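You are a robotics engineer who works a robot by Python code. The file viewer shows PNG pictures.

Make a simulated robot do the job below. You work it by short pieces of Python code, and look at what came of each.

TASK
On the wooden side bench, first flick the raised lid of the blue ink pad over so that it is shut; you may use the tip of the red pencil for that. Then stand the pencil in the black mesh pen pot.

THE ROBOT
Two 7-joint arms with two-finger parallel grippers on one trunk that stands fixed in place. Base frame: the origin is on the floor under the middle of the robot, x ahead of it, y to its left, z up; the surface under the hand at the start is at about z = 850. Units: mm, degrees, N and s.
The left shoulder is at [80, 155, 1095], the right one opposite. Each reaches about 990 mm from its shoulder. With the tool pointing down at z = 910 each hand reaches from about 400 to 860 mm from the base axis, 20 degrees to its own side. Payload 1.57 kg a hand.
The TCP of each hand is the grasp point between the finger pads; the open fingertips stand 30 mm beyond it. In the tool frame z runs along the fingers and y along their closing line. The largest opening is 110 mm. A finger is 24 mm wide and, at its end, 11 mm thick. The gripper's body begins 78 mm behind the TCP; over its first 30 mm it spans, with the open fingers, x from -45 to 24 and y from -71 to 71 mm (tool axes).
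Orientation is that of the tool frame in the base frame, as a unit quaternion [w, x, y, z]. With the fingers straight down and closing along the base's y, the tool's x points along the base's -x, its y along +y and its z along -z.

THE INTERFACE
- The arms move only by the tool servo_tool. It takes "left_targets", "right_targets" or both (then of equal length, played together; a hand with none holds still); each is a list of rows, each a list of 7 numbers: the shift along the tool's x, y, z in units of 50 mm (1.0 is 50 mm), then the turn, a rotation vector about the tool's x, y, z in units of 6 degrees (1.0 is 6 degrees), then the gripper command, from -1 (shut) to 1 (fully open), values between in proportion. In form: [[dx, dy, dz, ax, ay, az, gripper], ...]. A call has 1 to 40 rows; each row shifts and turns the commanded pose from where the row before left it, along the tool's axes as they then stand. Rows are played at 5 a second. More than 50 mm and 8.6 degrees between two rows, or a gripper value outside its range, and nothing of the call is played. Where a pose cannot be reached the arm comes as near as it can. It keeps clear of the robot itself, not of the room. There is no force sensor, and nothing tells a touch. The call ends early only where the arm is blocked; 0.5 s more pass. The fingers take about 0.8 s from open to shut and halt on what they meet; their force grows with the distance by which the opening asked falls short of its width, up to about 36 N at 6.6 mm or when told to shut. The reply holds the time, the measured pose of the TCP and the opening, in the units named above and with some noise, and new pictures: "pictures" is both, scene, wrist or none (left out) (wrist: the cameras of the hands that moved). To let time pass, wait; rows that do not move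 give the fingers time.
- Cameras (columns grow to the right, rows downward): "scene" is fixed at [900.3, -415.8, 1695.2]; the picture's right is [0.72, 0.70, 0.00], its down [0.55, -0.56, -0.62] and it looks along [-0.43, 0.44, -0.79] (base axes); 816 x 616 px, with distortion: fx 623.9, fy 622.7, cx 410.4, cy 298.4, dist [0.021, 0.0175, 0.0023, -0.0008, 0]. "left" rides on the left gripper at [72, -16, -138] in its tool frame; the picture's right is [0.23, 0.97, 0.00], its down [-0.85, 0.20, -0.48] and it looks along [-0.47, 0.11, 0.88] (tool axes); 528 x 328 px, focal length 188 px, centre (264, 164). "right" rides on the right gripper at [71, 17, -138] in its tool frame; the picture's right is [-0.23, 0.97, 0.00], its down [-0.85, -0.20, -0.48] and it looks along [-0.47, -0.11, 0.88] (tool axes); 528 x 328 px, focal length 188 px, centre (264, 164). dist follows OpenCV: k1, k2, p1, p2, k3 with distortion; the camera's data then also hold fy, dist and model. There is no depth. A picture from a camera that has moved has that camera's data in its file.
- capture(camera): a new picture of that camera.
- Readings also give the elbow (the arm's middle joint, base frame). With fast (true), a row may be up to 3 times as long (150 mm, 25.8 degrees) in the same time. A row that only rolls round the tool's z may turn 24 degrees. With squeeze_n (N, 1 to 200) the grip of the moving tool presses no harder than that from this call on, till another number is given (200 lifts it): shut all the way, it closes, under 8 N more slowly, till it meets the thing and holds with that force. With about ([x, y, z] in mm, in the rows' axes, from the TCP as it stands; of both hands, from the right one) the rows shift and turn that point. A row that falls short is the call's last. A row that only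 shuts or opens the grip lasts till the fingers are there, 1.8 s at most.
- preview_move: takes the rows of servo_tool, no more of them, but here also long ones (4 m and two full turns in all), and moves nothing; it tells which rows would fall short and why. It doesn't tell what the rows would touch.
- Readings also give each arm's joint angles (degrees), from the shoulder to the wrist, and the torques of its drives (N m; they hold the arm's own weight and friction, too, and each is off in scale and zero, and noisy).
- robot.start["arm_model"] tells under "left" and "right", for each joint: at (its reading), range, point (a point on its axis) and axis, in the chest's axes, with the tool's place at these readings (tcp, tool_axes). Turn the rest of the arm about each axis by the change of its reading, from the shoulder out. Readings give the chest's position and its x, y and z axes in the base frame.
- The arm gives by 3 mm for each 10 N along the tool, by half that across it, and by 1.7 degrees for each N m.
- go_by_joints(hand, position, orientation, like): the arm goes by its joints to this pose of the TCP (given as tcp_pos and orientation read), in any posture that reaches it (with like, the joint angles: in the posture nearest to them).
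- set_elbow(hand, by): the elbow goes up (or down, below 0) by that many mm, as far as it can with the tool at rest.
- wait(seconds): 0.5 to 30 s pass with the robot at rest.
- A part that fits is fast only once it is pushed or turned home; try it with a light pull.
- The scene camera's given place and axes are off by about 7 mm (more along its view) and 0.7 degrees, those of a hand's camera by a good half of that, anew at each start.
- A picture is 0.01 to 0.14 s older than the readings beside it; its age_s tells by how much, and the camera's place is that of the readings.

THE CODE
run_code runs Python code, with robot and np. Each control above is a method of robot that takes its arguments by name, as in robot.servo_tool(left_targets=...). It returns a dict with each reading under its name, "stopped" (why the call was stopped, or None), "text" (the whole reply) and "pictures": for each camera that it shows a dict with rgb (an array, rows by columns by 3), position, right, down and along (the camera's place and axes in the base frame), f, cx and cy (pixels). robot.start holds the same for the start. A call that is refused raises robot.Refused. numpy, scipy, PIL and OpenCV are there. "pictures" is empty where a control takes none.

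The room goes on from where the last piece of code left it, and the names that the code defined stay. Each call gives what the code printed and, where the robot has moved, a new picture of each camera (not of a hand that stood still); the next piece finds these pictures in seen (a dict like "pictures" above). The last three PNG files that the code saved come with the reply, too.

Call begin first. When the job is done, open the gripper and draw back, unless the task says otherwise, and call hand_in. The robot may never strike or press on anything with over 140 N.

Request:
begin()

```text
The code runs in /workdir/runs/start0.
t: 0.0
left_tcp_pos: [547.4, 260.7, 1268.4]
left_orientation: [-0.001, 0.0, 1.0, 0.0]
left_opening: 110.2
left_joint angles: [0.5, 12.1, -5.4, 75.5, -8.0, 91.4, -6.1]
left_joint torques: [-1.62, -12.82, 0.77, -9.1, -0.09, 0.01, -0.03]
left_elbow: [199.5, 217.4, 1465.2]
right_tcp_pos: [486.5, -162.3, 1249.4]
right_orientation: [-0.001, 0.0, 1.0, 0.0]
right_opening: 110.0
right_joint angles: [-7.6, 2.7, 0.4, 92.8, -9.1, 85.8, 8.8]
right_joint torques: [-1.36, -12.41, 2.42, -7.64, 0.02, 0.0, -0.04]
right_elbow: [139.9, -211.3, 1479.0]
chest position: [82.7, 0.1, 1094.5]
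chest axes: [[1.0, -0.0004, -0.0027], [0.0004, 1.0, -0.0002], [0.0027, 0.0002, 1.0]]
at 0 s; pictures: scene, right, left
```

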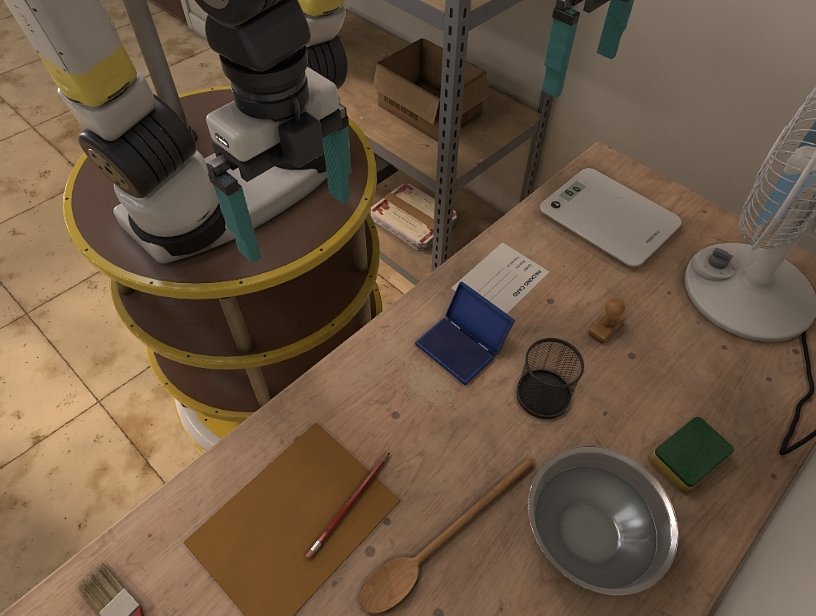

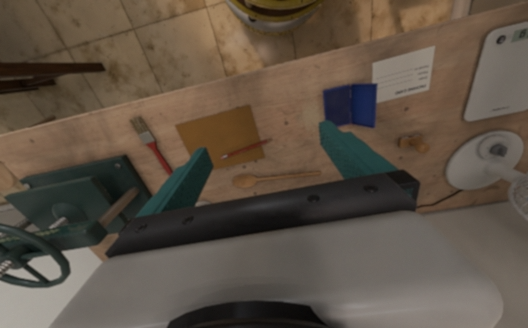

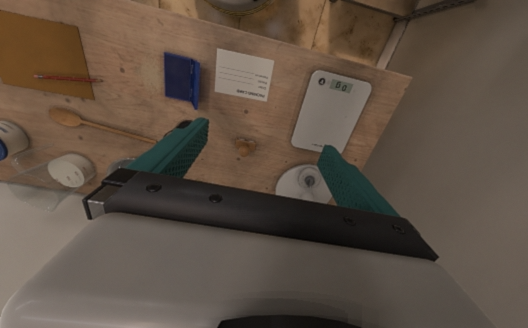

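```python
import numpy as np, cv2
from PIL import Image
S=robot.start
print(S.keys())
for k,p in S['pictures'].items():
    print(k,{a:(b if a!='rgb' else b.shape) for a,b in p.items()})
print(S['arm_model'])
def crop(p,box,s,name):
    im=Image.fromarray(p['rgb']).crop(box); im=im.resize((int(im.width*s),int(im.height*s)),Image.BICUBIC); im.save(name)
crop(S['pictures']['scene'],(390,230,640,440),4,'a.png')
crop(S['pictures']['scene'],(260,410,440,590),5,'b.png')
```

```text
dict_keys(['stopped', 'text', 't', 'left_tcp_pos', 'left_orientation', 'left_opening', 'left_joint angles', 'left_joint torques', 'left_elbow', 'right_tcp_pos', 'right_orientation', 'right_opening', 'right_joint angles', 'right_joint torques', 'right_elbow', 'chest position', 'chest axes', 'pictures', 'arm_model'])
scene {'position': array([ 900.3, -415.8, 1695.2]), 'right': array([0.717 , 0.6971, 0.    ]), 'down': array([ 0.5478, -0.5635, -0.6184]), 'along': array([-0.4311,  0.4434, -0.7859]), 'f': 623.9, 'cx': 410.4, 'cy': 298.4, 'fy': 622.7, 'dist': array([ 0.021 ,  0.0175,  0.0023, -0.0008,  0.    ]), 'model': 'radial', 'age_s': 0.086, 'rgb': (616, 816, 3)}
right {'position': array([ 414.6, -144.4, 1389.1]), 'right': array([ 0.228 ,  0.9737, -0.0022]), 'down': array([ 0.8556, -0.1993,  0.4778]), 'along': array([ 0.4647, -0.1109, -0.8785]), 'f': 187.5, 'cx': 264.0, 'cy': 164.0, 'age_s': 0.029, 'rgb': (328, 528, 3)}
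left {'position': array([ 477.3,  245.6, 1406.8]), 'right': array([-2.271e-01,  9.738e-01,  8.000e-04]), 'down': array([0.8552, 0.199 , 0.4786]), 'along': array([ 0.4659,  0.1094, -0.8781]), 'f': 187.5, 'cx': 264.0, 'cy': 164.0, 'age_s': 0.028, 'rgb': (328, 528, 3)}
{'left': {'at': [0.47, 12.12, -5.43, 75.51, -7.97, 91.38, -6.08], 'range': [[-129.0, 129.0], [-84.0, 118.0], [-147.0, 147.0], [2.0, 147.0], [-164.0, 164.0], [-115.0, 115.0], [-172.0, 172.0]], 'point': [[-2.6, 131.0, -147.7], [-3.0, 154.8, 0.4], [21.4, 173.3, 114.0], [115.8, 219.2, 370.6], [224.8, 236.1, 411.9], [459.9, 261.0, 418.6], [460.2, 261.0, 348.6]], 'axis': [[-0.0027, 0.1592, 0.9872], [-0.0078, 0.9872, -0.1592], [-0.2073, -0.1573, -0.9655], [-0.1005, 0.9852, -0.139], [-0.994, -0.1054, -0.0285], [-0.1054, 0.9944, -0.0004], [-0.0044, -0.0001, 1.0]], 'slides': [False, False, False, False, False, False, False], 'tcp': [461.0, 261.0, 175.6], 'tool_axes': [[-1.0, 0.0004, -0.0044], [0.0004, 1.0, 0.0001], [0.0044, 0.0001, -1.0]]}, 'right': {'at': [-7.59, 2.68, 0.41, 92.77, -9.14, 85.79, 8.78], 'range': [[-129.0, 129.0], [-84.0, 118.0], [-147.0, 147.0], [2.0, 147.0], [-164.0, 164.0], [-115.0, 115.0], [-172.0, 172.0]], 'point': [[-2.6, -131.2, -147.8], [-3.0, -155.2, 0.3], [2.2, -173.2, 116.5], [52.3, -209.7, 386.7], [165.6, -198.4, 416.9], [398.8, -162.5, 400.6], [399.1, -162.5, 330.6]], 'axis': [[0.0027, 0.1595, -0.9872], [-0.1324, 0.9786, 0.1577], [0.0437, -0.1532, 0.9872], [-0.1395, 0.9776, 0.1579], [0.986, 0.1518, -0.0692], [-0.1522, 0.9883, -0.0006], [0.0044, 0.0001, -1.0]], 'slides': [False, False, False, False, False, False, False], 'tcp': [399.8, -162.5, 157.6], 'tool_axes': [[-1.0, 0.0004, -0.0044], [0.0004, 1.0, 0.0001], [0.0044, 0.0001, -1.0]]}}
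at 0 s; pictures: a.png, b.png
```

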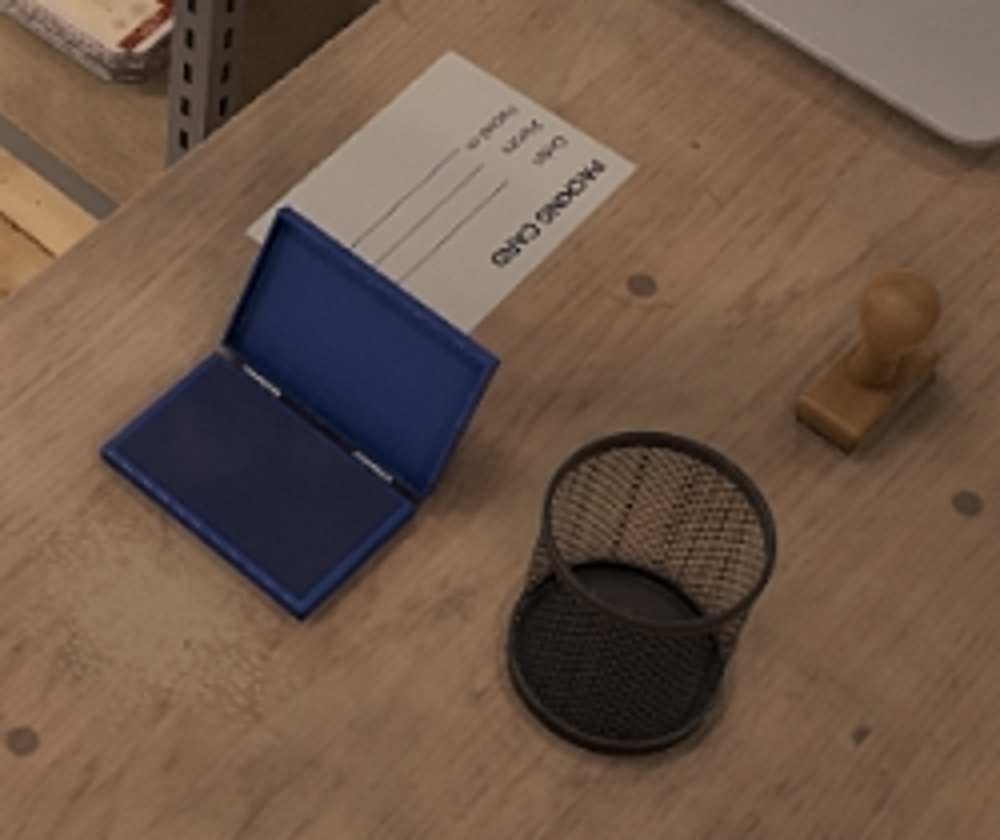

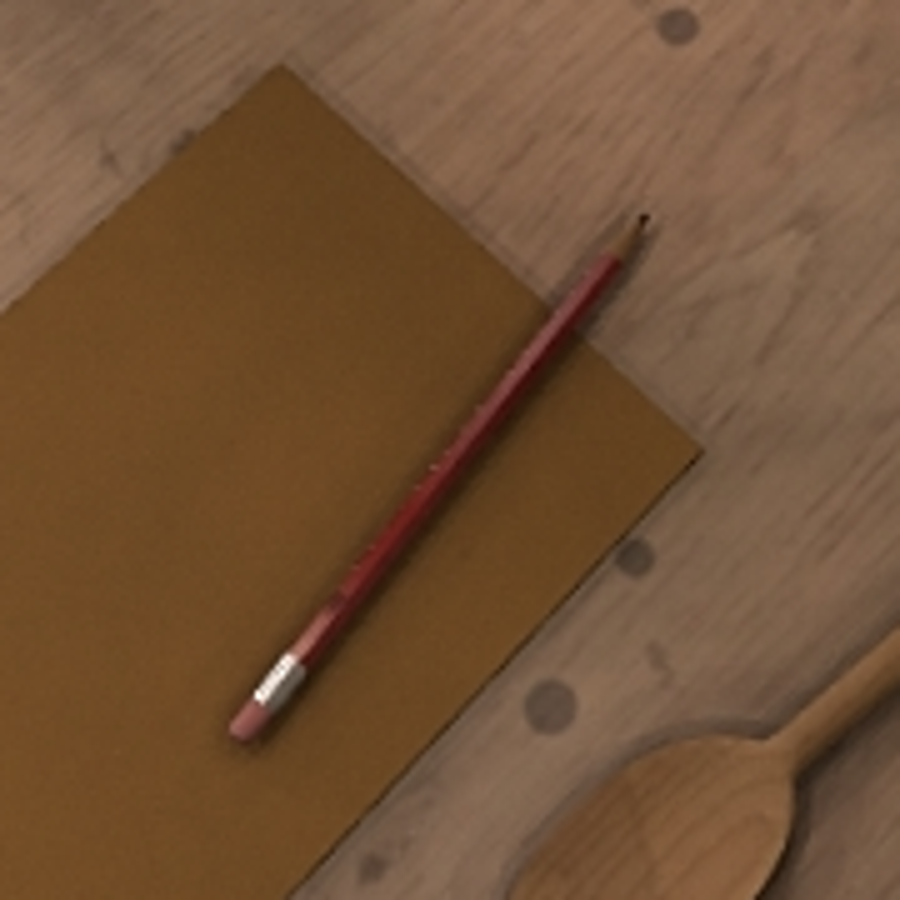

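```python
from scipy.spatial.transform import Rotation as Rot
np.set_printoptions(precision=1,suppress=True)
def ray(p,u,v):
    K=np.array([[p['f'],0,p['cx']],[0,p.get('fy',p['f']),p['cy']],[0,0,1]])
    d=p.get('dist',np.zeros(5))
    x,y=cv2.undistortPoints(np.array([[[u,v]]],float),K,np.array(d,float))[0,0]
    r=p['right']*x+p['down']*y+p['along']
    return np.array(p['position'],float),r/np.linalg.norm(r)
def onz(p,u,v,z):
    o,r=ray(p,u,v); return o+r*(z-o[2])/r[2]
def proj(p,X):
    X=np.atleast_2d(np.array(X,float))-p['position']
    c=np.stack([X@p['right'],X@p['down'],X@p['along']],1)
    K=np.array([[p['f'],0,p['cx']],[0,p.get('fy',p['f']),p['cy']],[0,0,1]])
    return cv2.projectPoints(c,np.zeros(3),np.zeros(3),K,np.array(p.get('dist',np.zeros(5)),float))[0][:,0]
def tri(obs):
    A=np.zeros((3,3));b=np.zeros(3)
    for p,u,v in obs:
        o,r=ray(p,u,v);M=np.eye(3)-np.outer(r,r);A+=M;b+=M@o
    X=np.linalg.solve(A,b)
    return X,[np.linalg.norm(np.cross(X-ray(p,u,v)[0],ray(p,u,v)[1])) for p,u,v in obs]
sc=S['pictures']['scene'];R0=S['pictures']['right'];L0=S['pictures']['left']
def A(u,v): return (390+u/4-0.5,230+v/4-0.5)
def B(u,v): return (260+u/5-0.5,410+v/5-0.5)
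for n,uv,z in [('tip',B(645,215),854),('eraser',B(240,735),854),('pad FL',A(102,455),860),('pad FR',A(303,612),860),('pad BR',A(418,508),860),('pad BL',A(220,352),860),('pot bottom',A(618,655),852),('pot top',A(660,530),950),('stamp',A(870,390),860),('card',A(636,168),850),('card',A(452,50),850),('card',A(247,233),850)]:
    print(n,onz(sc,*uv,z))
crop(R0,(130,30,460,200),3,'a.png')
crop(L0,(0,0,330,200),3,'b.png')
```

```text
tip [ 612.5 -164.8  854. ]
eraser [ 638.9 -336.8  854. ]
pad FL [511.7  -5.5 860. ]
pad FR [617.6  -4.  860. ]
pad BR [619.1  63.7 860. ]
pad BL [511.   65.9 860. ]
pot bottom [713.8  70.  852. ]
pot top [716.   64.2 950. ]
stamp [715.  237.7 860. ]
card [570.6 276.8 850. ]
card [466.2 276.  850. ]
card [471.3 127.8 850. ]
at 0 s; pictures: a.png, b.png
```

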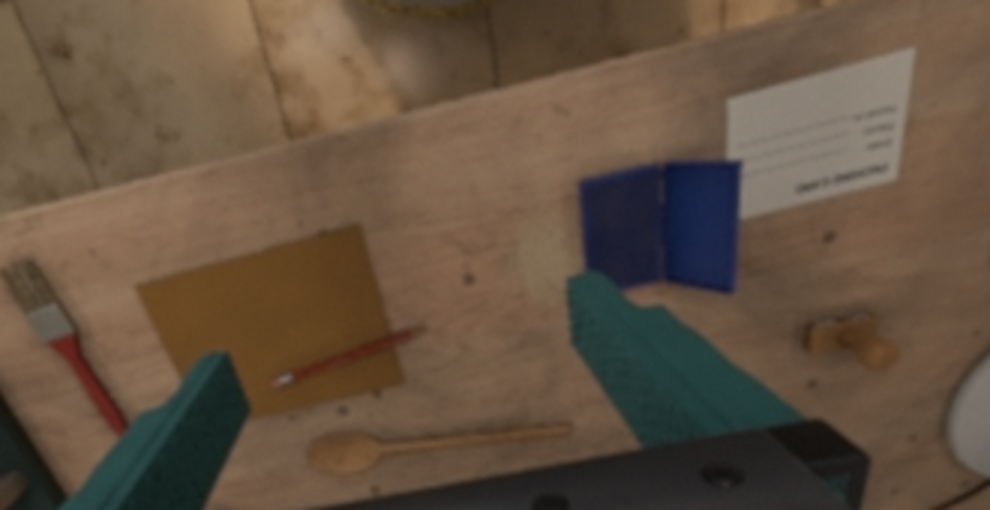

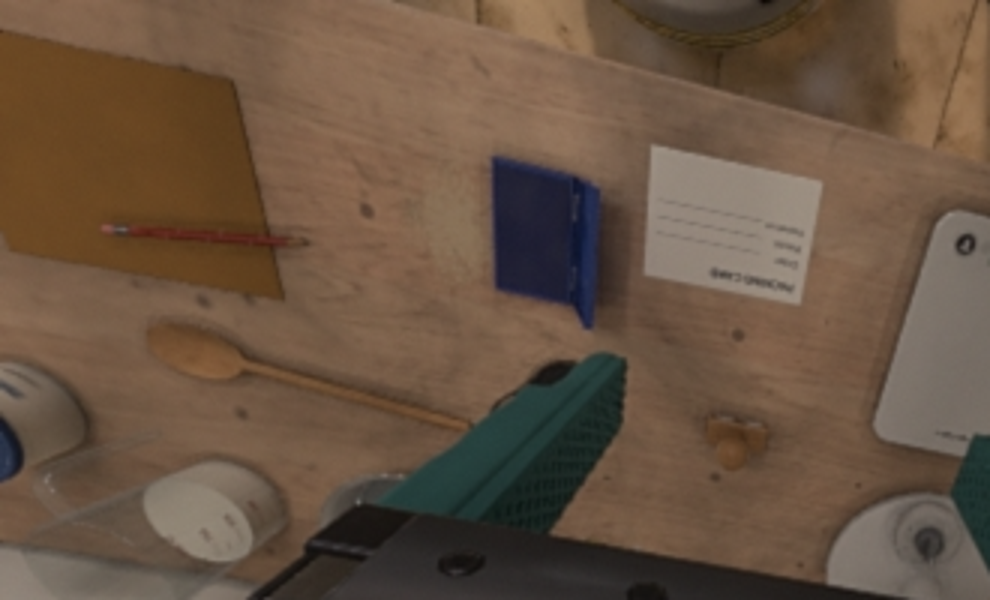

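```python
def Rr(u,v): return (130+u/3-0.5,30+v/3-0.5)
def Ll(u,v): return (u/3-0.5,v/3-0.5)
for n,a,r,l in [('card far-left',A(636,168),Rr(899,180),Ll(800,303)),('card near-left',A(452,50),Rr(915,47),Ll(822,182)),('card near right',A(247,233),Rr(728,99),Ll(652,146)),
 ('env1',B(283,63),Rr(359,224),Ll(233,79)),('env2',B(705,452),Rr(404,383),Ll(283,298)),('tip',B(645,215),Rr(425,329),Ll(308,242)),('eraser',B(238,738),Rr(273,384),Ll(101,229)),
 ('lid near',A(285,208),Rr(741,160),Ll(599,187)),('lid far',A(499,361),Rr(734,293),Ll(591,328)),('pad FL',A(102,455),Rr(581,181),Ll(493,157)),('knot',A(641,285),Rr(828,237),Ll(738,335))]:
    X,e=tri([(sc,*a),(R0,*r),(L0,*l)]); print(n,X,np.array(e), tri([(R0,*r),(L0,*l)])[0])
```

```text
card far-left [573.3 272.3 853.3] [1.8 5.3 3.9] [574.8 273.5 848.1]
card near-left [470.4 267.9 854.7] [3.4 5.3 2.7] [471.  268.8 847.1]
card near right [475.5 122.3 854.1] [2.8 4.1 1.7] [476.4 122.  846.8]
env1 [ 504.1 -207.   856.1] [1.5 1.7 1.9] [ 505.3 -209.3  850.7]
env2 [ 674.3 -202.9  853.7] [1.8 2.9 2.3] [ 678.  -206.8  846. ]
tip [ 616.4 -167.9  859.7] [2.1 3.1 2.6] [ 619.7 -171.3  851.5]
eraser [ 642.8 -338.5  861.8] [1.2 2.8 3.9] [ 645.1 -341.5  857.1]
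lid near [511.9 100.4 920.8] [2.6 4.1 2.2] [513.3 100.1 914.7]
lid far [620.3 100.5 919.6] [2.5 4.1 2.2] [622.7 100.  913.6]
pad FL [512.5  -5.6 858. ] [1.7 2.1 1.5] [513.6  -6.3 853.2]
knot [614.3 220.1 851.1] [3.1 5.  2.4] [617.5 221.3 842. ]
at 0 s; pictures: none, as the robot has not moved
```

```python
from scipy.spatial.transform import Slerp
def q2R(q): return Rot.from_quat([q[1],q[2],q[3],q[0]])
def R2q(R): q=R.as_quat(); return [q[3],q[0],q[1],q[2]]
Rdown=q2R([0,0,1,0])
def ori(yaw,pitch=0):
    # yaw about base z; pitch tips the fingers forward
    return Rot.from_euler('z',yaw,degrees=True)*Rot.from_euler('y',-pitch,degrees=True)*Rdown
cmd={h:(np.array(S[h+'_tcp_pos'],float),q2R(S[h+'_orientation'])) for h in('left','right')}
grip={'left':1.0,'right':1.0}
last=S
def mkrows(p0,R0_,way,g,mm=30,deg=6):
    rows=[];p,R=p0.copy(),R0_
    for p1,R1 in way:
        p1=np.array(p1,float)
        n=int(max(1,np.ceil(np.linalg.norm(p1-p)/mm),np.ceil(np.degrees((R.inv()*R1).magnitude())/deg)))
        sl=Slerp([0,1],Rot.concatenate([R,R1]));pa=p.copy()
        for i in range(1,n+1):
            pn=pa+(p1-pa)*i/n;Rn=sl(i/n)
            rows.append(list(R.inv().apply(pn-p)/50)+list(np.degrees((R.inv()*Rn).as_rotvec())/6)+[g])
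            p,R=pn,Rn
    return [[float(x) for x in r] for r in rows],p,R
def rep(r,h):
    p=np.array(r[h+'_tcp_pos']);R=q2R(r[h+'_orientation'])
    print(h,'t',r['t'],'pos',p,'err',p-cmd[h][0],'rot err',np.degrees((R*cmd[h][1].inv()).as_rotvec()),'open',r[h+'_opening'],'stopped',r['stopped'])
def go(h,way,g=None,mm=30,deg=6,pictures='none',quiet=False,**kw):
    global last
    if g is not None: grip[h]=g
    rows,p,R=mkrows(*cmd[h],way,grip[h],mm,deg)
    for i in range(0,len(rows),40):
        r=robot.servo_tool(**{h+'_targets':rows[i:i+40]},pictures=pictures if i+40>=len(rows) else 'none',**kw)
        if r['stopped']: 
            print('STOPPED',r['text']); cmd[h]=(np.array(r[h+'_tcp_pos']),q2R(r[h+'_orientation'])); last=r; return r
    cmd[h]=(p,R);last=r
    if not quiet: rep(r,h)
    return r
def prev(h,way,mm=150,deg=20):
    rows,p,R=mkrows(*cmd[h],way,grip[h],mm,deg)
    print(len(rows),robot.preview_move(**{h+'_targets':rows})['text'])
print(ori(0,65).as_matrix().round(2).tolist())
way=[((635,-300,1050),ori(-81.4)),((635,-300,881),ori(-81.4)),((635,-300,1100),ori(-81.4)),((620,-150,1130),ori(0)),((620,-50,1130),ori(10,65)),((600,115,1040),ori(10,65)),((600,0,1000),ori(10,65)),((710,68,1130),ori(20,75)),((710,68,1000),ori(20,75))]
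prev('right',way)
```

```text
[[-0.42, 0.0, 0.91], [0.0, 1.0, 0.0], [-0.91, 0.0, -0.42]]
24 every row is in reach
at 0 s; pictures: scene
```

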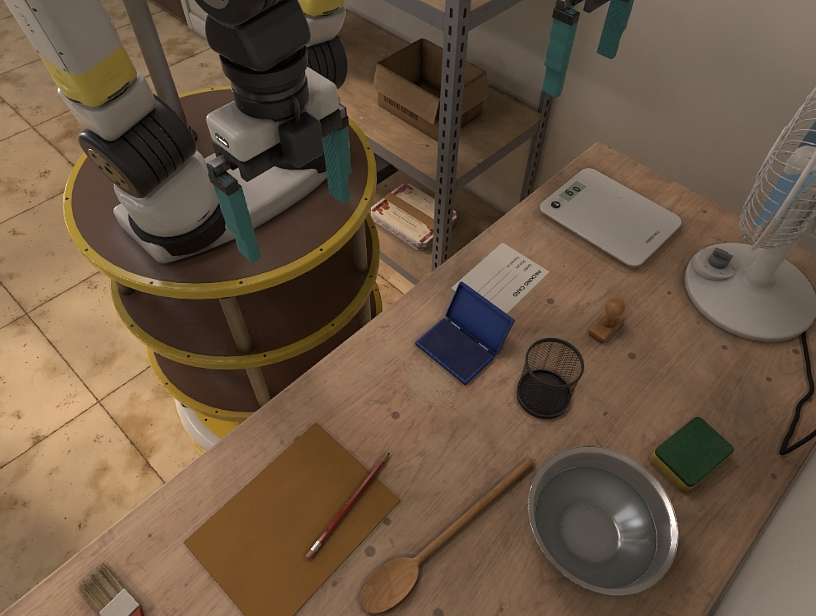

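```python
r=go('right',[((635,-300,1100),ori(-81.4)),((635,-300,1020),ori(-81.4))],g=-0.2,pictures='both')
P1=r['pictures']['right']
crop(P1,(130,0,400,220),4,'a.png')
print(r['right_joint angles'])
```

```text
right t 4.4 pos [ 634.7 -300.7 1020.8] err [-0.3 -0.7  0.8] rot err [ 0.2 -0.1  0.1] open 43.9 stopped None
[1.7, 31.7, -15.3, 86.2, -0.8, 60.3, 67.1]
at 4 s; pictures: scene, right, a.png
```

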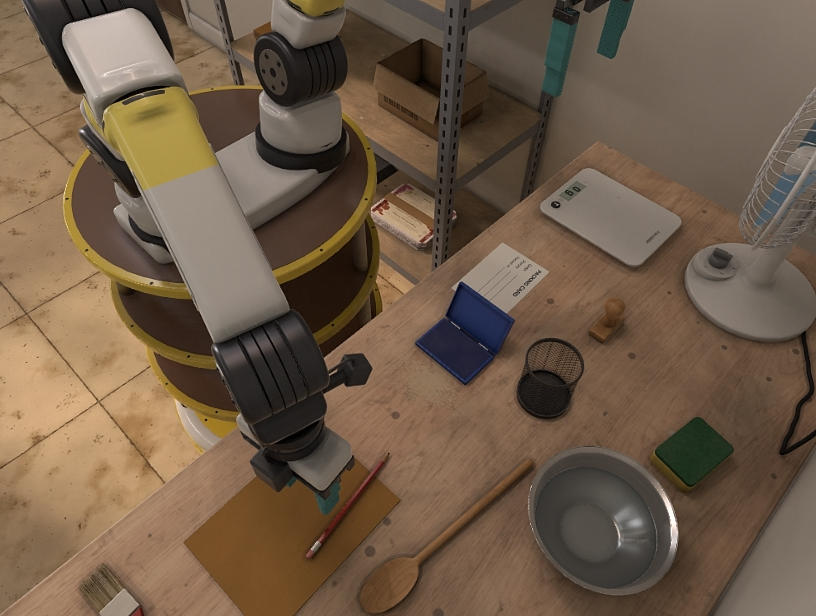

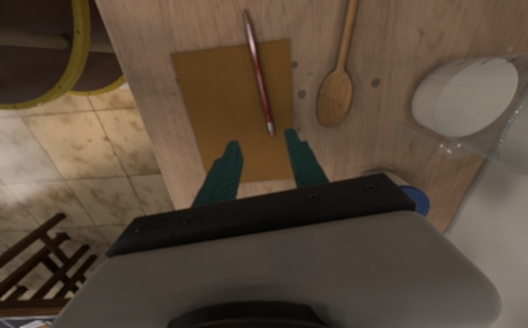

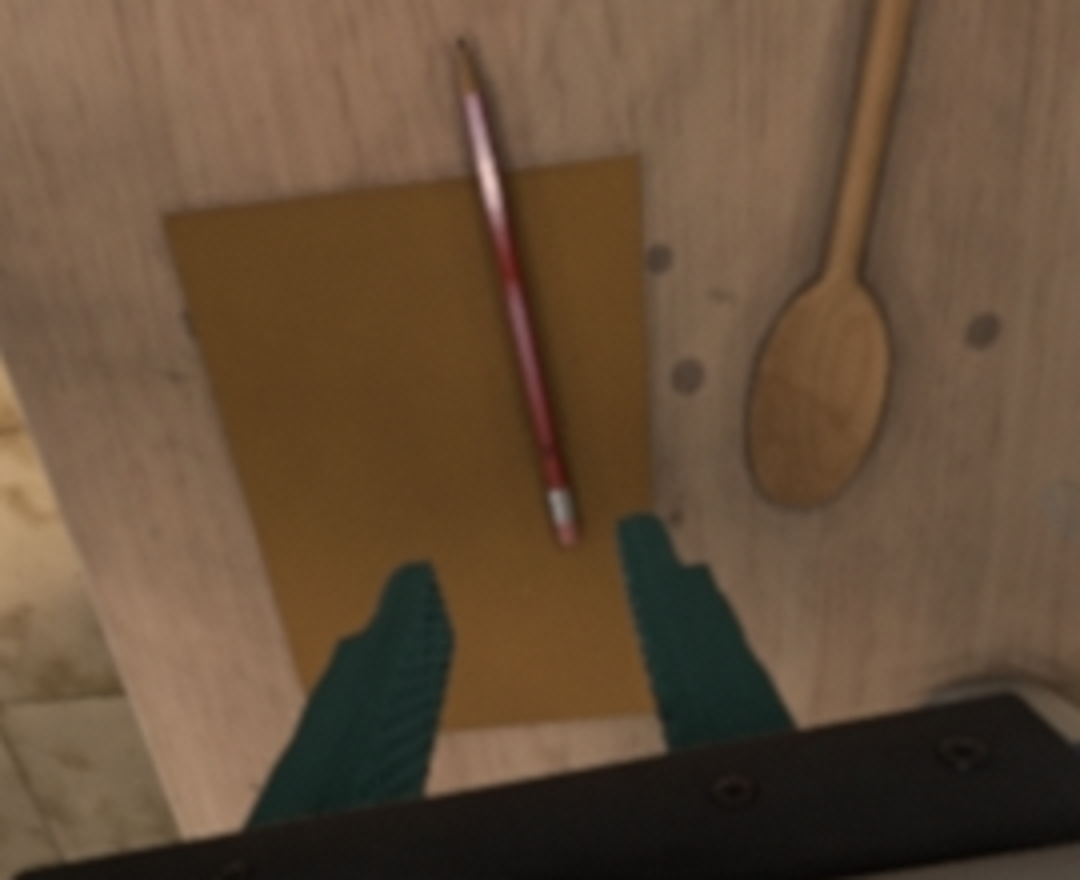

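```python
def C1(u,v): return (130+u/4-0.5,v/4-0.5)
print(onz(P1,*C1(462,40),854),onz(P1,*C1(568,545),854))
print(proj(sc,P1['position']))
r=go('right',[((638,-260,925),ori(-81.4))],pictures='both')
P2=r['pictures']['right']
crop(P2,(130,0,400,220),4,'a.png')
```

```text
[ 622.6 -165.6  854. ] [ 646.1 -338.   854. ]
[[355.6 382.1]]
right t 5.7 pos [ 637.1 -261.4  925. ] err [-0.9 -1.4  0. ] rot err [ 0.2 -0.1  0.1] open 43.9 stopped None
at 6 s; pictures: scene, right, a.png
```

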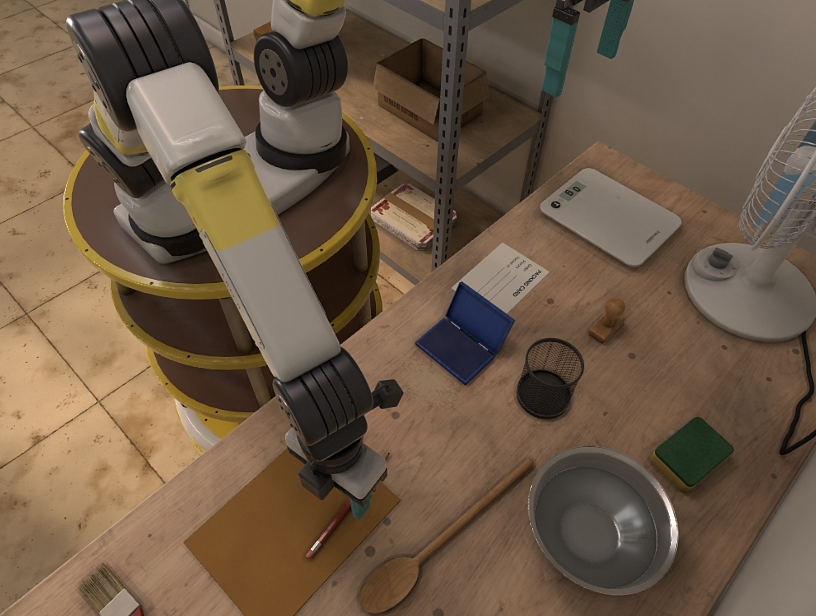

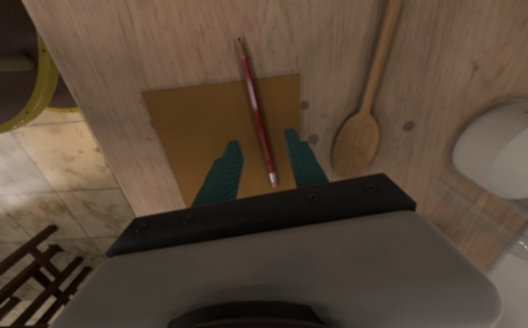

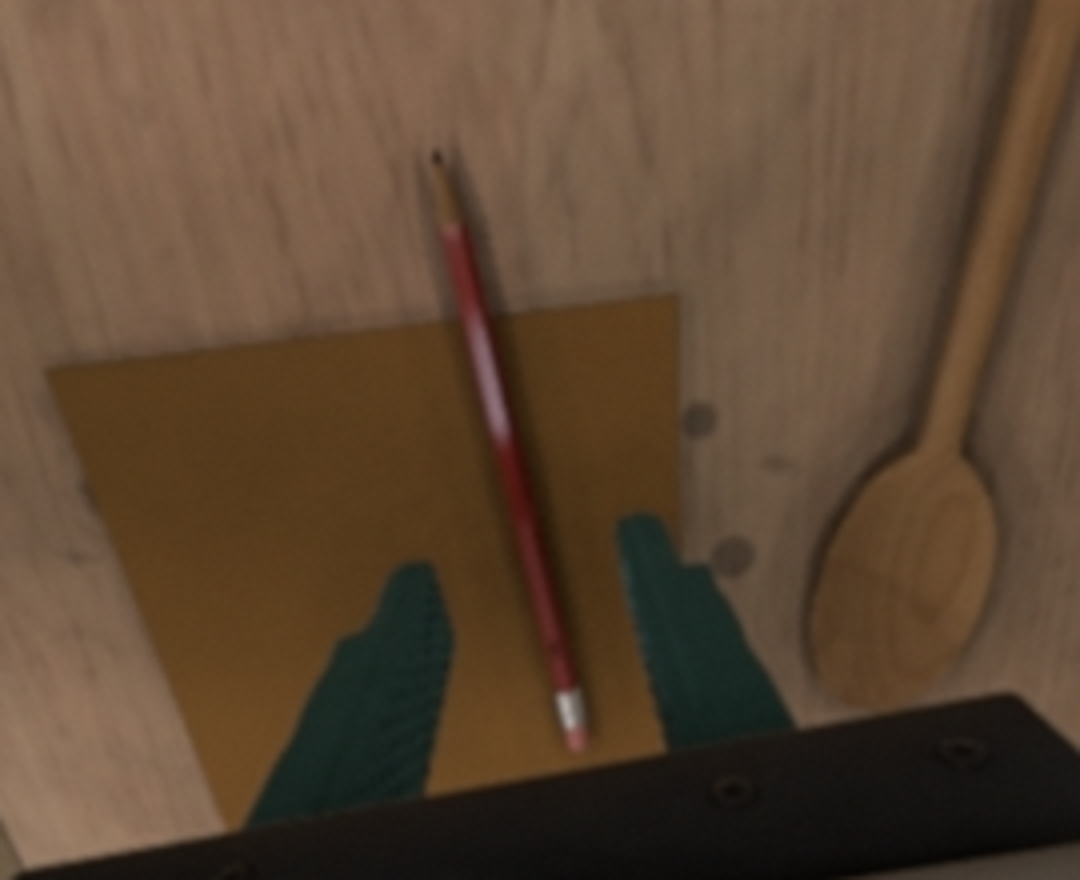

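```python
for n,a,b,c in [('tip',C1(462,40),C1(436,152),B(645,215)),('eraser',C1(568,545),C1(577,750),B(238,738)),('env1',C1(164,215),C1(47,370),B(283,63)),('env2',C1(640,154),C1(679,294),B(705,452)),('knot',C1(687,376),C1(732,556),B(550,706)),('knot2',C1(658,259),C1(699,420),B(634,557))]:
    print(n,tri([(P1,*a),(P2,*b)]),tri([(P1,*a),(P2,*b),(sc,*c)]),onz(P2,*b,854 if n in('tip','eraser') else 850))
p=np.array(last['right_tcp_pos']);R=q2R(last['right_orientation'])
for t in [(12,22,30),(12,-22,30),(-12,-22,30),(12,33,30),(12,-33,30)]:
    uv=proj(P2,p+R.apply(t))[0];print(t,(uv+0.5-[130,0])*4)
```

```text
tip (array([ 622.8, -167.5,  864.4]), [np.float64(0.43312176291874266), np.float64(0.4331217629187467)]) (array([ 623.6, -171.2,  882. ]), [np.float64(0.7512771799677646), np.float64(2.121519380233387), np.float64(2.4539757971862426)]) [ 621.4 -166.2  854. ]
eraser (array([ 645.4, -338. ,  854. ]), [np.float64(0.6442029398054664), np.float64(0.6442029398057146)]) (array([ 643.8, -336.8,  858. ]), [np.float64(2.208147310624339), np.float64(1.6808538100945376), np.float64(3.525406548240777)]) [ 644.8 -337.9  854. ]
env1 (array([ 512.2, -205.3,  853.2]), [np.float64(0.19543410840009834), np.float64(0.19543410840008385)]) (array([ 505.7, -205.2,  847.6]), [np.float64(3.819062547502798), np.float64(2.899823920125726), np.float64(6.552552046966782)]) [ 510.4 -205.7  850. ]
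env2 (array([ 678.8, -200.5,  851.6]), [np.float64(0.4532184322148478), np.float64(0.4532184322149039)]) (array([ 676.6, -201.6,  861.8]), [np.float64(1.3718419115173677), np.float64(1.5383518729449017), np.float64(2.302001351582793)]) [ 678.6 -200.8  850. ]
knot (array([ 696.7, -274.7,  846.5]), [np.float64(0.5574889296310389), np.float64(0.5574889296309045)]) (array([ 693.8, -274.1,  853.5]), [np.float64(2.1739019987310035), np.float64(2.0347056656515643), np.float64(3.693307445330227)]) [ 695.3 -273.4  850. ]
knot2 (array([ 685.3, -232.9,  848.2]), [np.float64(0.48297171348943624), np.float64(0.48297171348923096)]) (array([ 682.6, -233.1,  857.3]), [np.float64(1.851831878972246), np.float64(1.9804152623280458), np.float64(3.269458447214107)]) [ 684.5 -232.6  850. ]
(12, 22, 30) [616.8 527.2]
(12, -22, 30) [435.8 567.8]
(-12, -22, 30) [463.4 653.6]
(12, 33, 30) [663.6 516.8]
(12, -33, 30) [392.  577.6]
at 6 s; pictures: none, as the robot has not moved
```

```python
Rg=ori(-82.2);G=np.array([640.0,-299.5,0])
go('right',[(G+[0,0,915],Rg)],g=-0.45)
r=go('right',[(G+[0,0,890],Rg)],mm=10)
print(r['right_joint torques'])
for z in [887,885,883.5,882]:
    r=go('right',[(G+[0,0,z],Rg)]);print('   ',z,r['right_joint torques'])
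P3=robot.capture(camera='right')['pictures']['right']
crop(P3,(130,0,400,220),4,'a.png')
```

```text
right t 6.5 pos [ 640.4 -299.6  915.6] err [ 0.4 -0.1  0.6] rot err [ 0.2 -0.1  0.3] open 30.4 stopped None
right t 7.6 pos [ 637.9 -300.3  890.5] err [-2.1 -0.8  0.5] rot err [ 0.1 -0.1  0.3] open 30.4 stopped None
[-3.66, -26.52, -0.07, -6.14, 0.07, -0.11, -0.05]
right t 8.3 pos [ 641.3 -298.8  888.4] err [1.3 0.7 1.4] rot err [ 0.1 -0.1  0.3] open 30.4 stopped None
    887 [-2.81, -26.22, 0.15, -6.74, 0.15, 0.08, -0.13]
right t 8.9 pos [ 641.1 -300.3  885.1] err [ 1.1 -0.8  0.1] rot err [ 0.1 -0.1  0.3] open 30.4 stopped None
    885 [-2.62, -27.29, -0.21, -6.29, 0.05, -0.09, -0.1]
right t 9.3 pos [ 640.7 -300.2  883.8] err [ 0.7 -0.7  0.3] rot err [ 0.1 -0.1  0.3] open 30.4 stopped None
    883.5 [-2.91, -26.46, 0.17, -6.71, 0.13, -0.07, -0.11]
right t 9.8 pos [ 641.  -299.4  883.1] err [1.  0.1 1.1] rot err [ 0.1 -0.1  0.3] open 30.4 stopped None
    882 [-2.9, -26.82, -0.13, -6.38, 0.03, -0.08, -0.06]
at 10 s; pictures: scene, right, a.png
```

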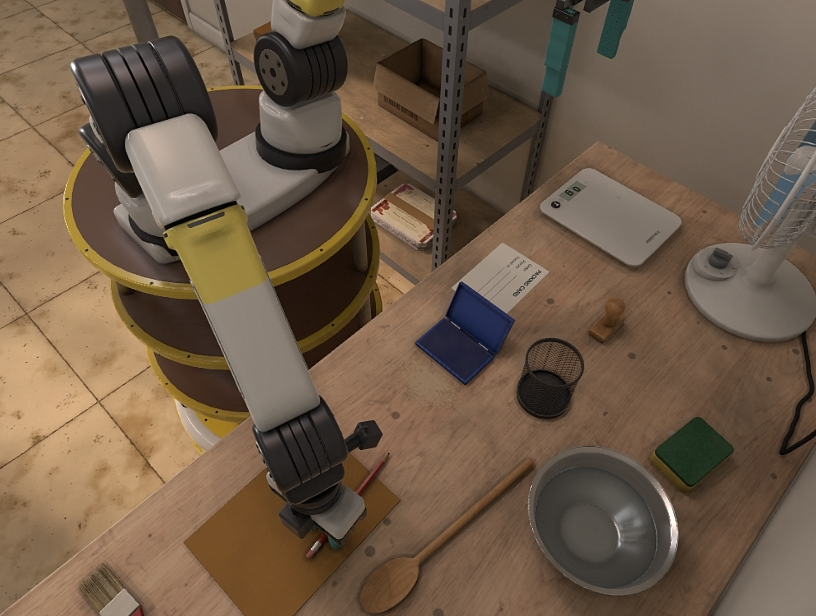

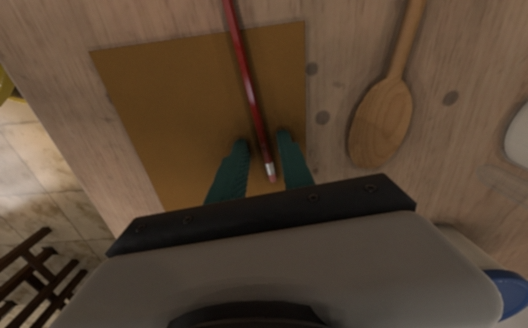

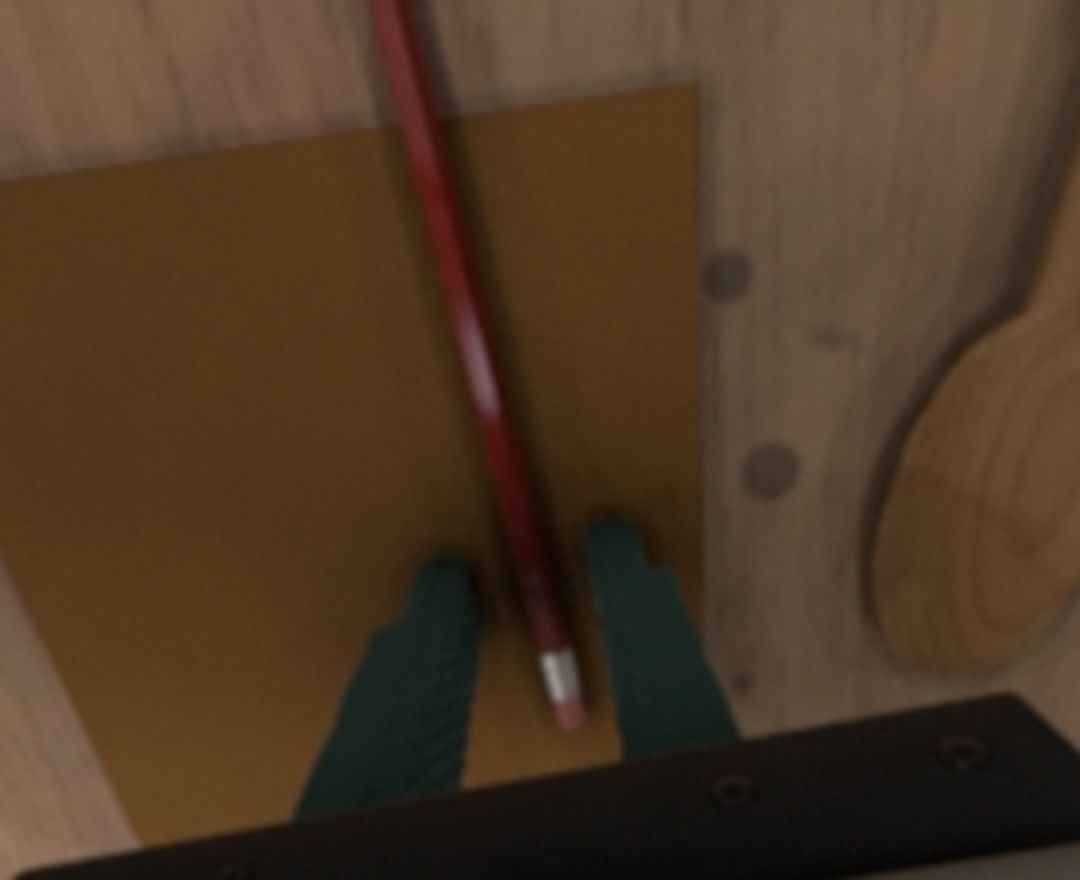

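```python
for z in [881,880,879,878,877]:
    r=go('right',[(G+[0,0,z],Rg)]);T=r['right_joint torques'];print('   ',z,T)
    if T[1]>-25.2: break
```

```text
right t 10.3 pos [ 640.7 -299.4  882.7] err [0.7 0.1 1.7] rot err [ 0.1 -0.1  0.3] open 29.9 stopped None
    881 [-3.2, -26.36, -0.44, -6.2, 0.02, 0.12, -0.1]
right t 10.9 pos [ 641.4 -299.5  882.7] err [1.4 0.  2.7] rot err [ 0.1 -0.1  0.3] open 30.2 stopped None
    880 [-3.08, -25.84, -0.2, -5.9, 0.02, -0.18, -0.12]
right t 11.2 pos [ 641.2 -299.5  882.6] err [1.2 0.  3.6] rot err [ 0.  -0.2  0.4] open 29.9 stopped None
    879 [-2.42, -22.8, -0.34, -5.14, 0.06, -0.03, -0.11]
at 11 s; pictures: scene
```

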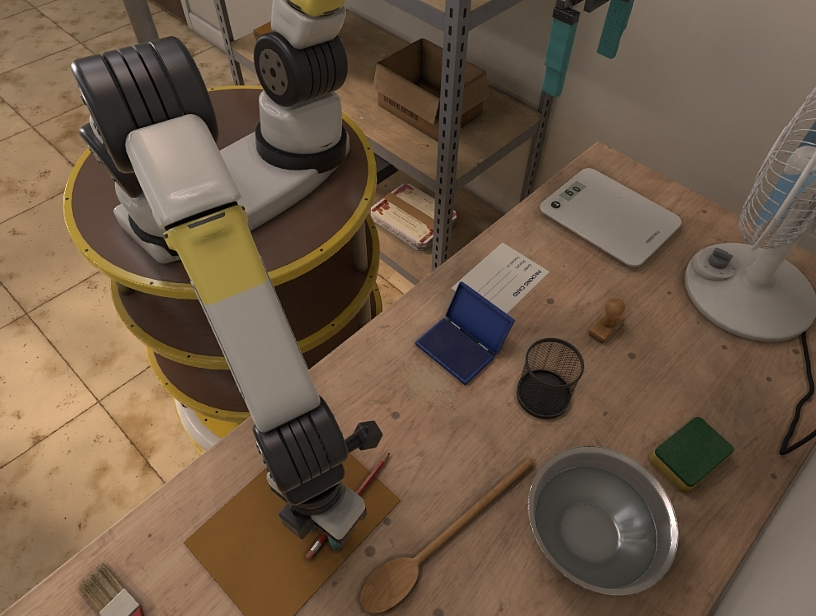

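```python
r=go('right',[(G+[0,0,883.2],Rg)]);print(r['right_joint torques'])
r=robot.wait(seconds=0.5);rep(r,'right')
grip['right']=-1
r=robot.servo_tool(right_targets=[[0,0,0,0,0,0,-1]]*3,squeeze_n=25,pictures='both');rep(r,'right');print(r['right_joint torques'])
crop(r['pictures']['right'],(130,0,400,220),4,'a.png')
```

```text
right t 11.8 pos [ 640.  -300.4  884.2] err [ 0.  -0.9  1. ] rot err [ 0.1 -0.1  0.4] open 29.9 stopped None
[-2.86, -27.16, -0.08, -6.34, 0.08, -0.09, -0.12]
right t 12.3 pos [ 640.  -300.4  884.3] err [ 0.  -0.9  1.1] rot err [ 0.1 -0.1  0.4] open 29.9 stopped None
right t 14.2 pos [ 641.  -298.   883.5] err [1.  1.5 0.3] rot err [ 0.1 -0.1  0.1] open 6.5 stopped None
[-2.75, -26.08, -0.54, -5.93, -0.04, -0.01, -0.08]
at 14 s; pictures: scene, right, a.png
```

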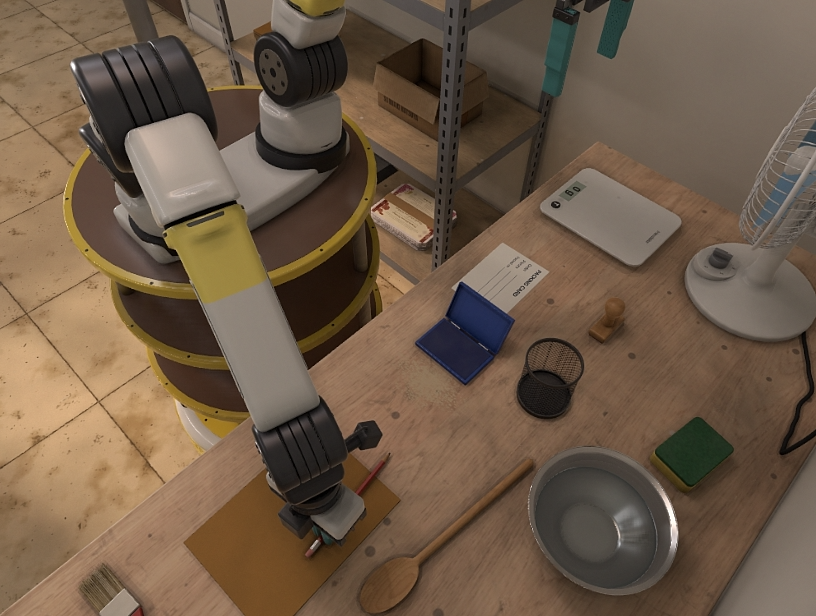

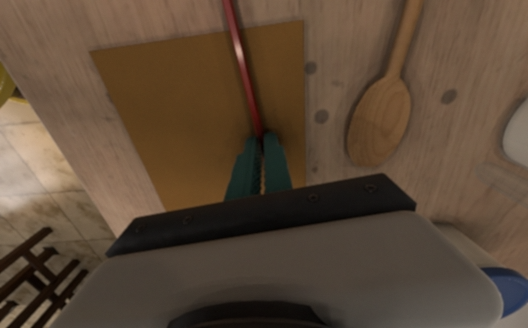

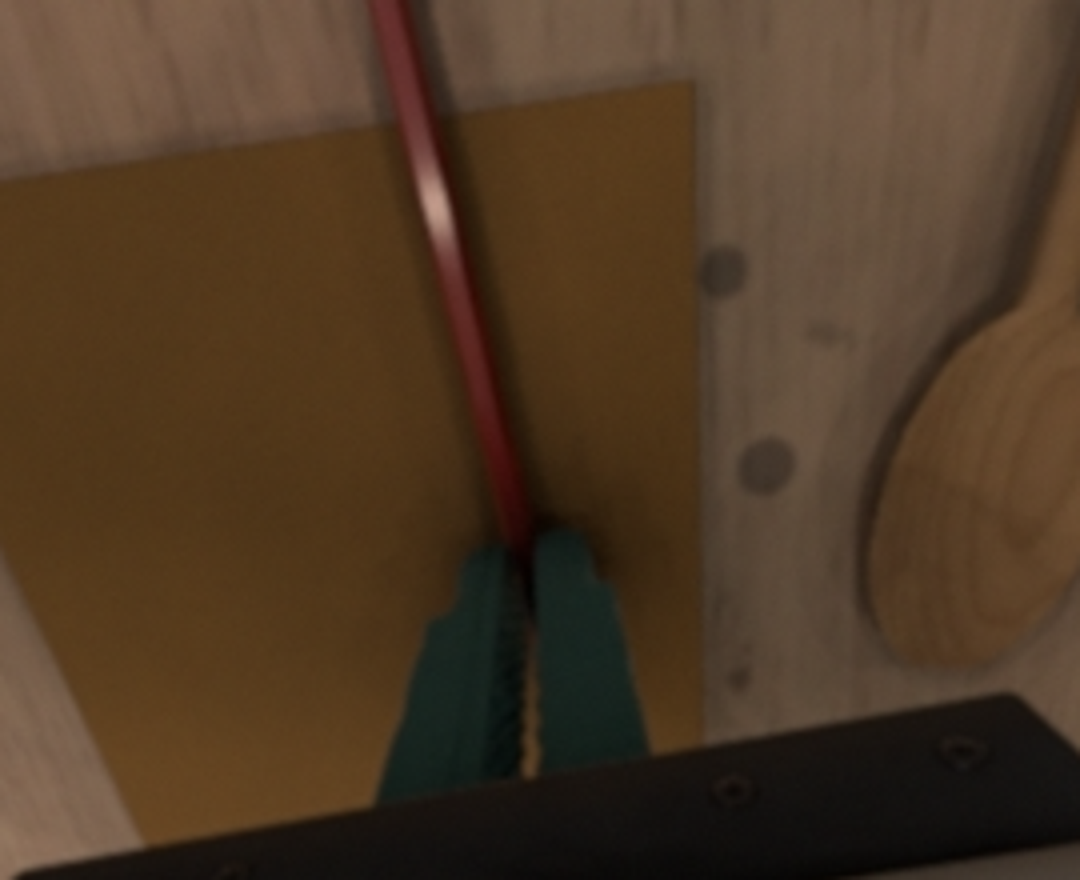

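```python
r=go('right',[(G+[0,0,910],Rg)],mm=8,pictures='both')
crop(r['pictures']['right'],(130,0,400,220),4,'a.png')
crop(r['pictures']['scene'],(260,410,440,590),5,'b.png')
```

```text
right t 15.4 pos [ 638.  -298.1  912.1] err [-2.   1.4  2.1] rot err [-0.1 -0.1  0.1] open 6.5 stopped None
at 15 s; pictures: scene, right, a.png, b.png
```

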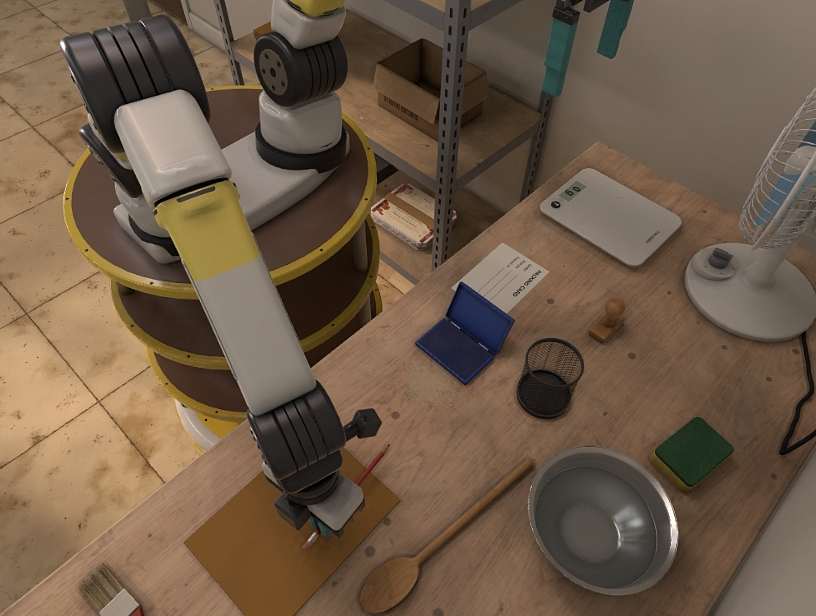

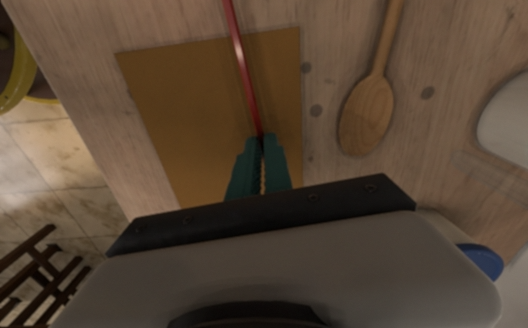

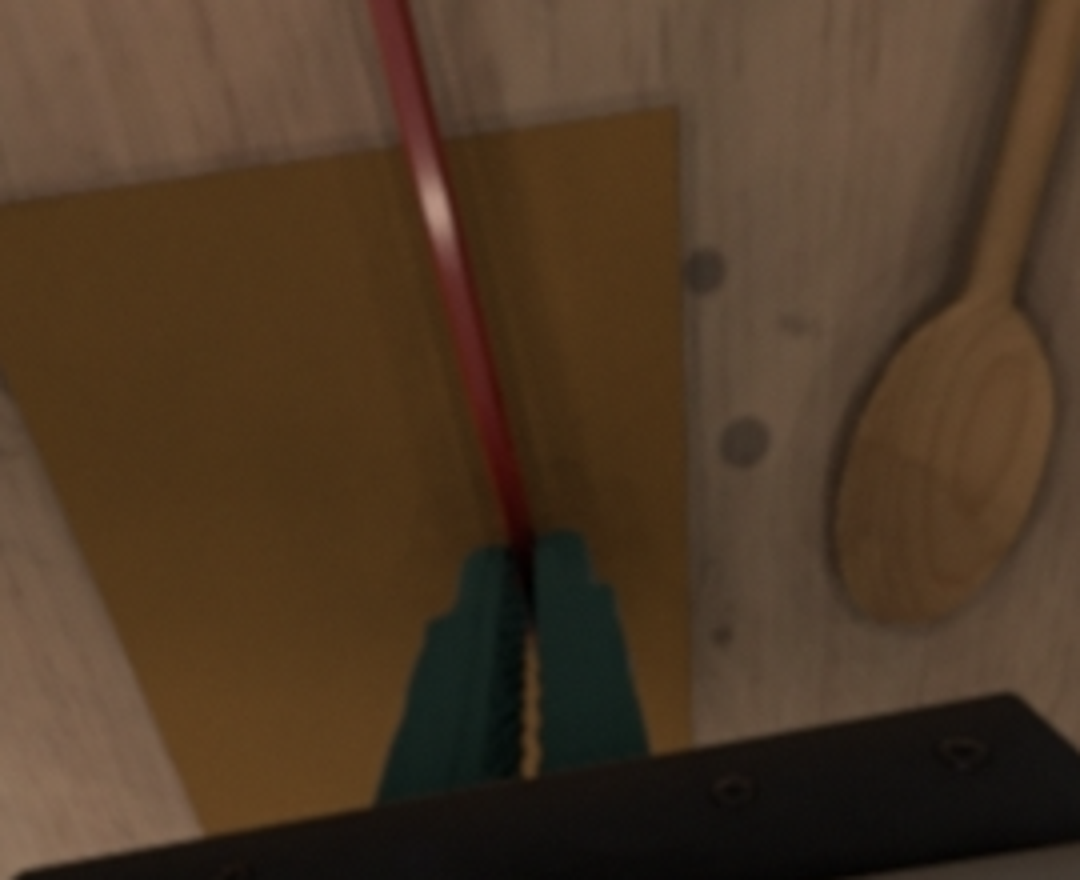

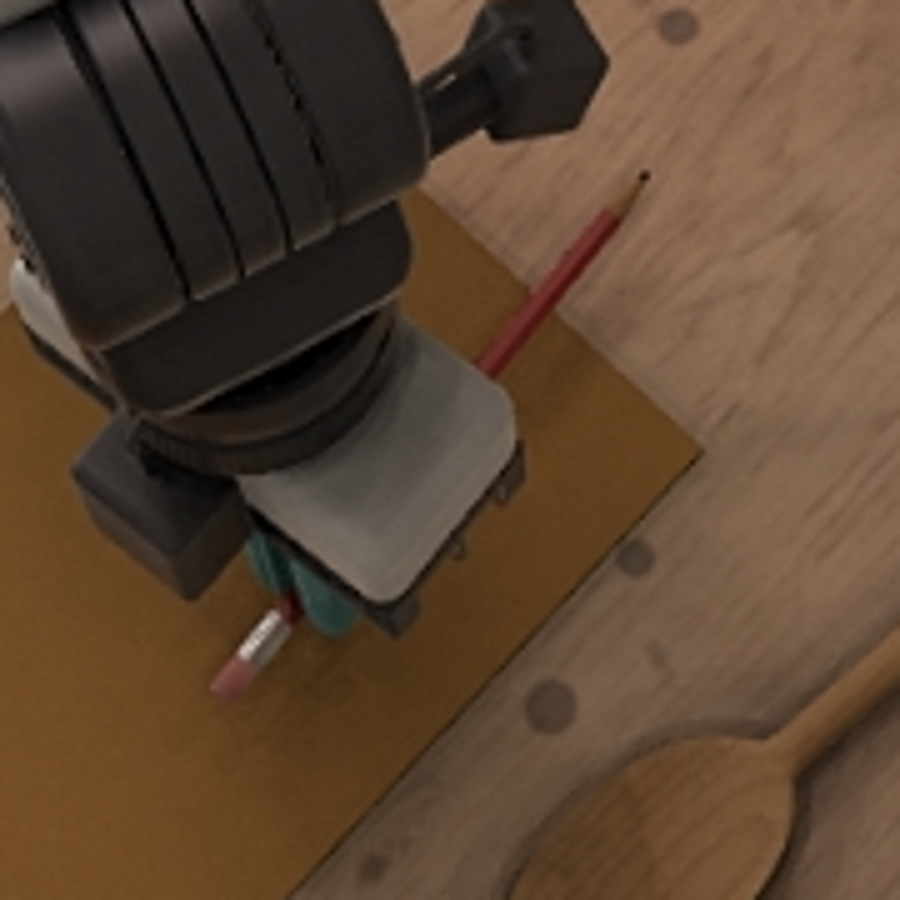

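```python
TIP=np.array([133.,0,27])
r=go('right',[(G+[0,0,1060],Rg),((640,-120,1080),ori(-20))],mm=25,deg=5)
r=go('right',[((640,-40,1080),ori(0))],mm=25,deg=5,pictures='both')
P4=r['pictures']['right']
crop(P4,(200,0,500,220),3.6,'a.png')
```

```text
right t 19.7 pos [ 639.2 -119.2 1081.2] err [-0.8  0.8  1.2] rot err [ 0.   0.1 -0. ] open 6.5 stopped None
right t 21.4 pos [ 638.8  -39.9 1078.8] err [-1.2  0.1 -1.2] rot err [-0.   0.1 -0.3] open 6.5 stopped None
at 21 s; pictures: scene, right, a.png
```

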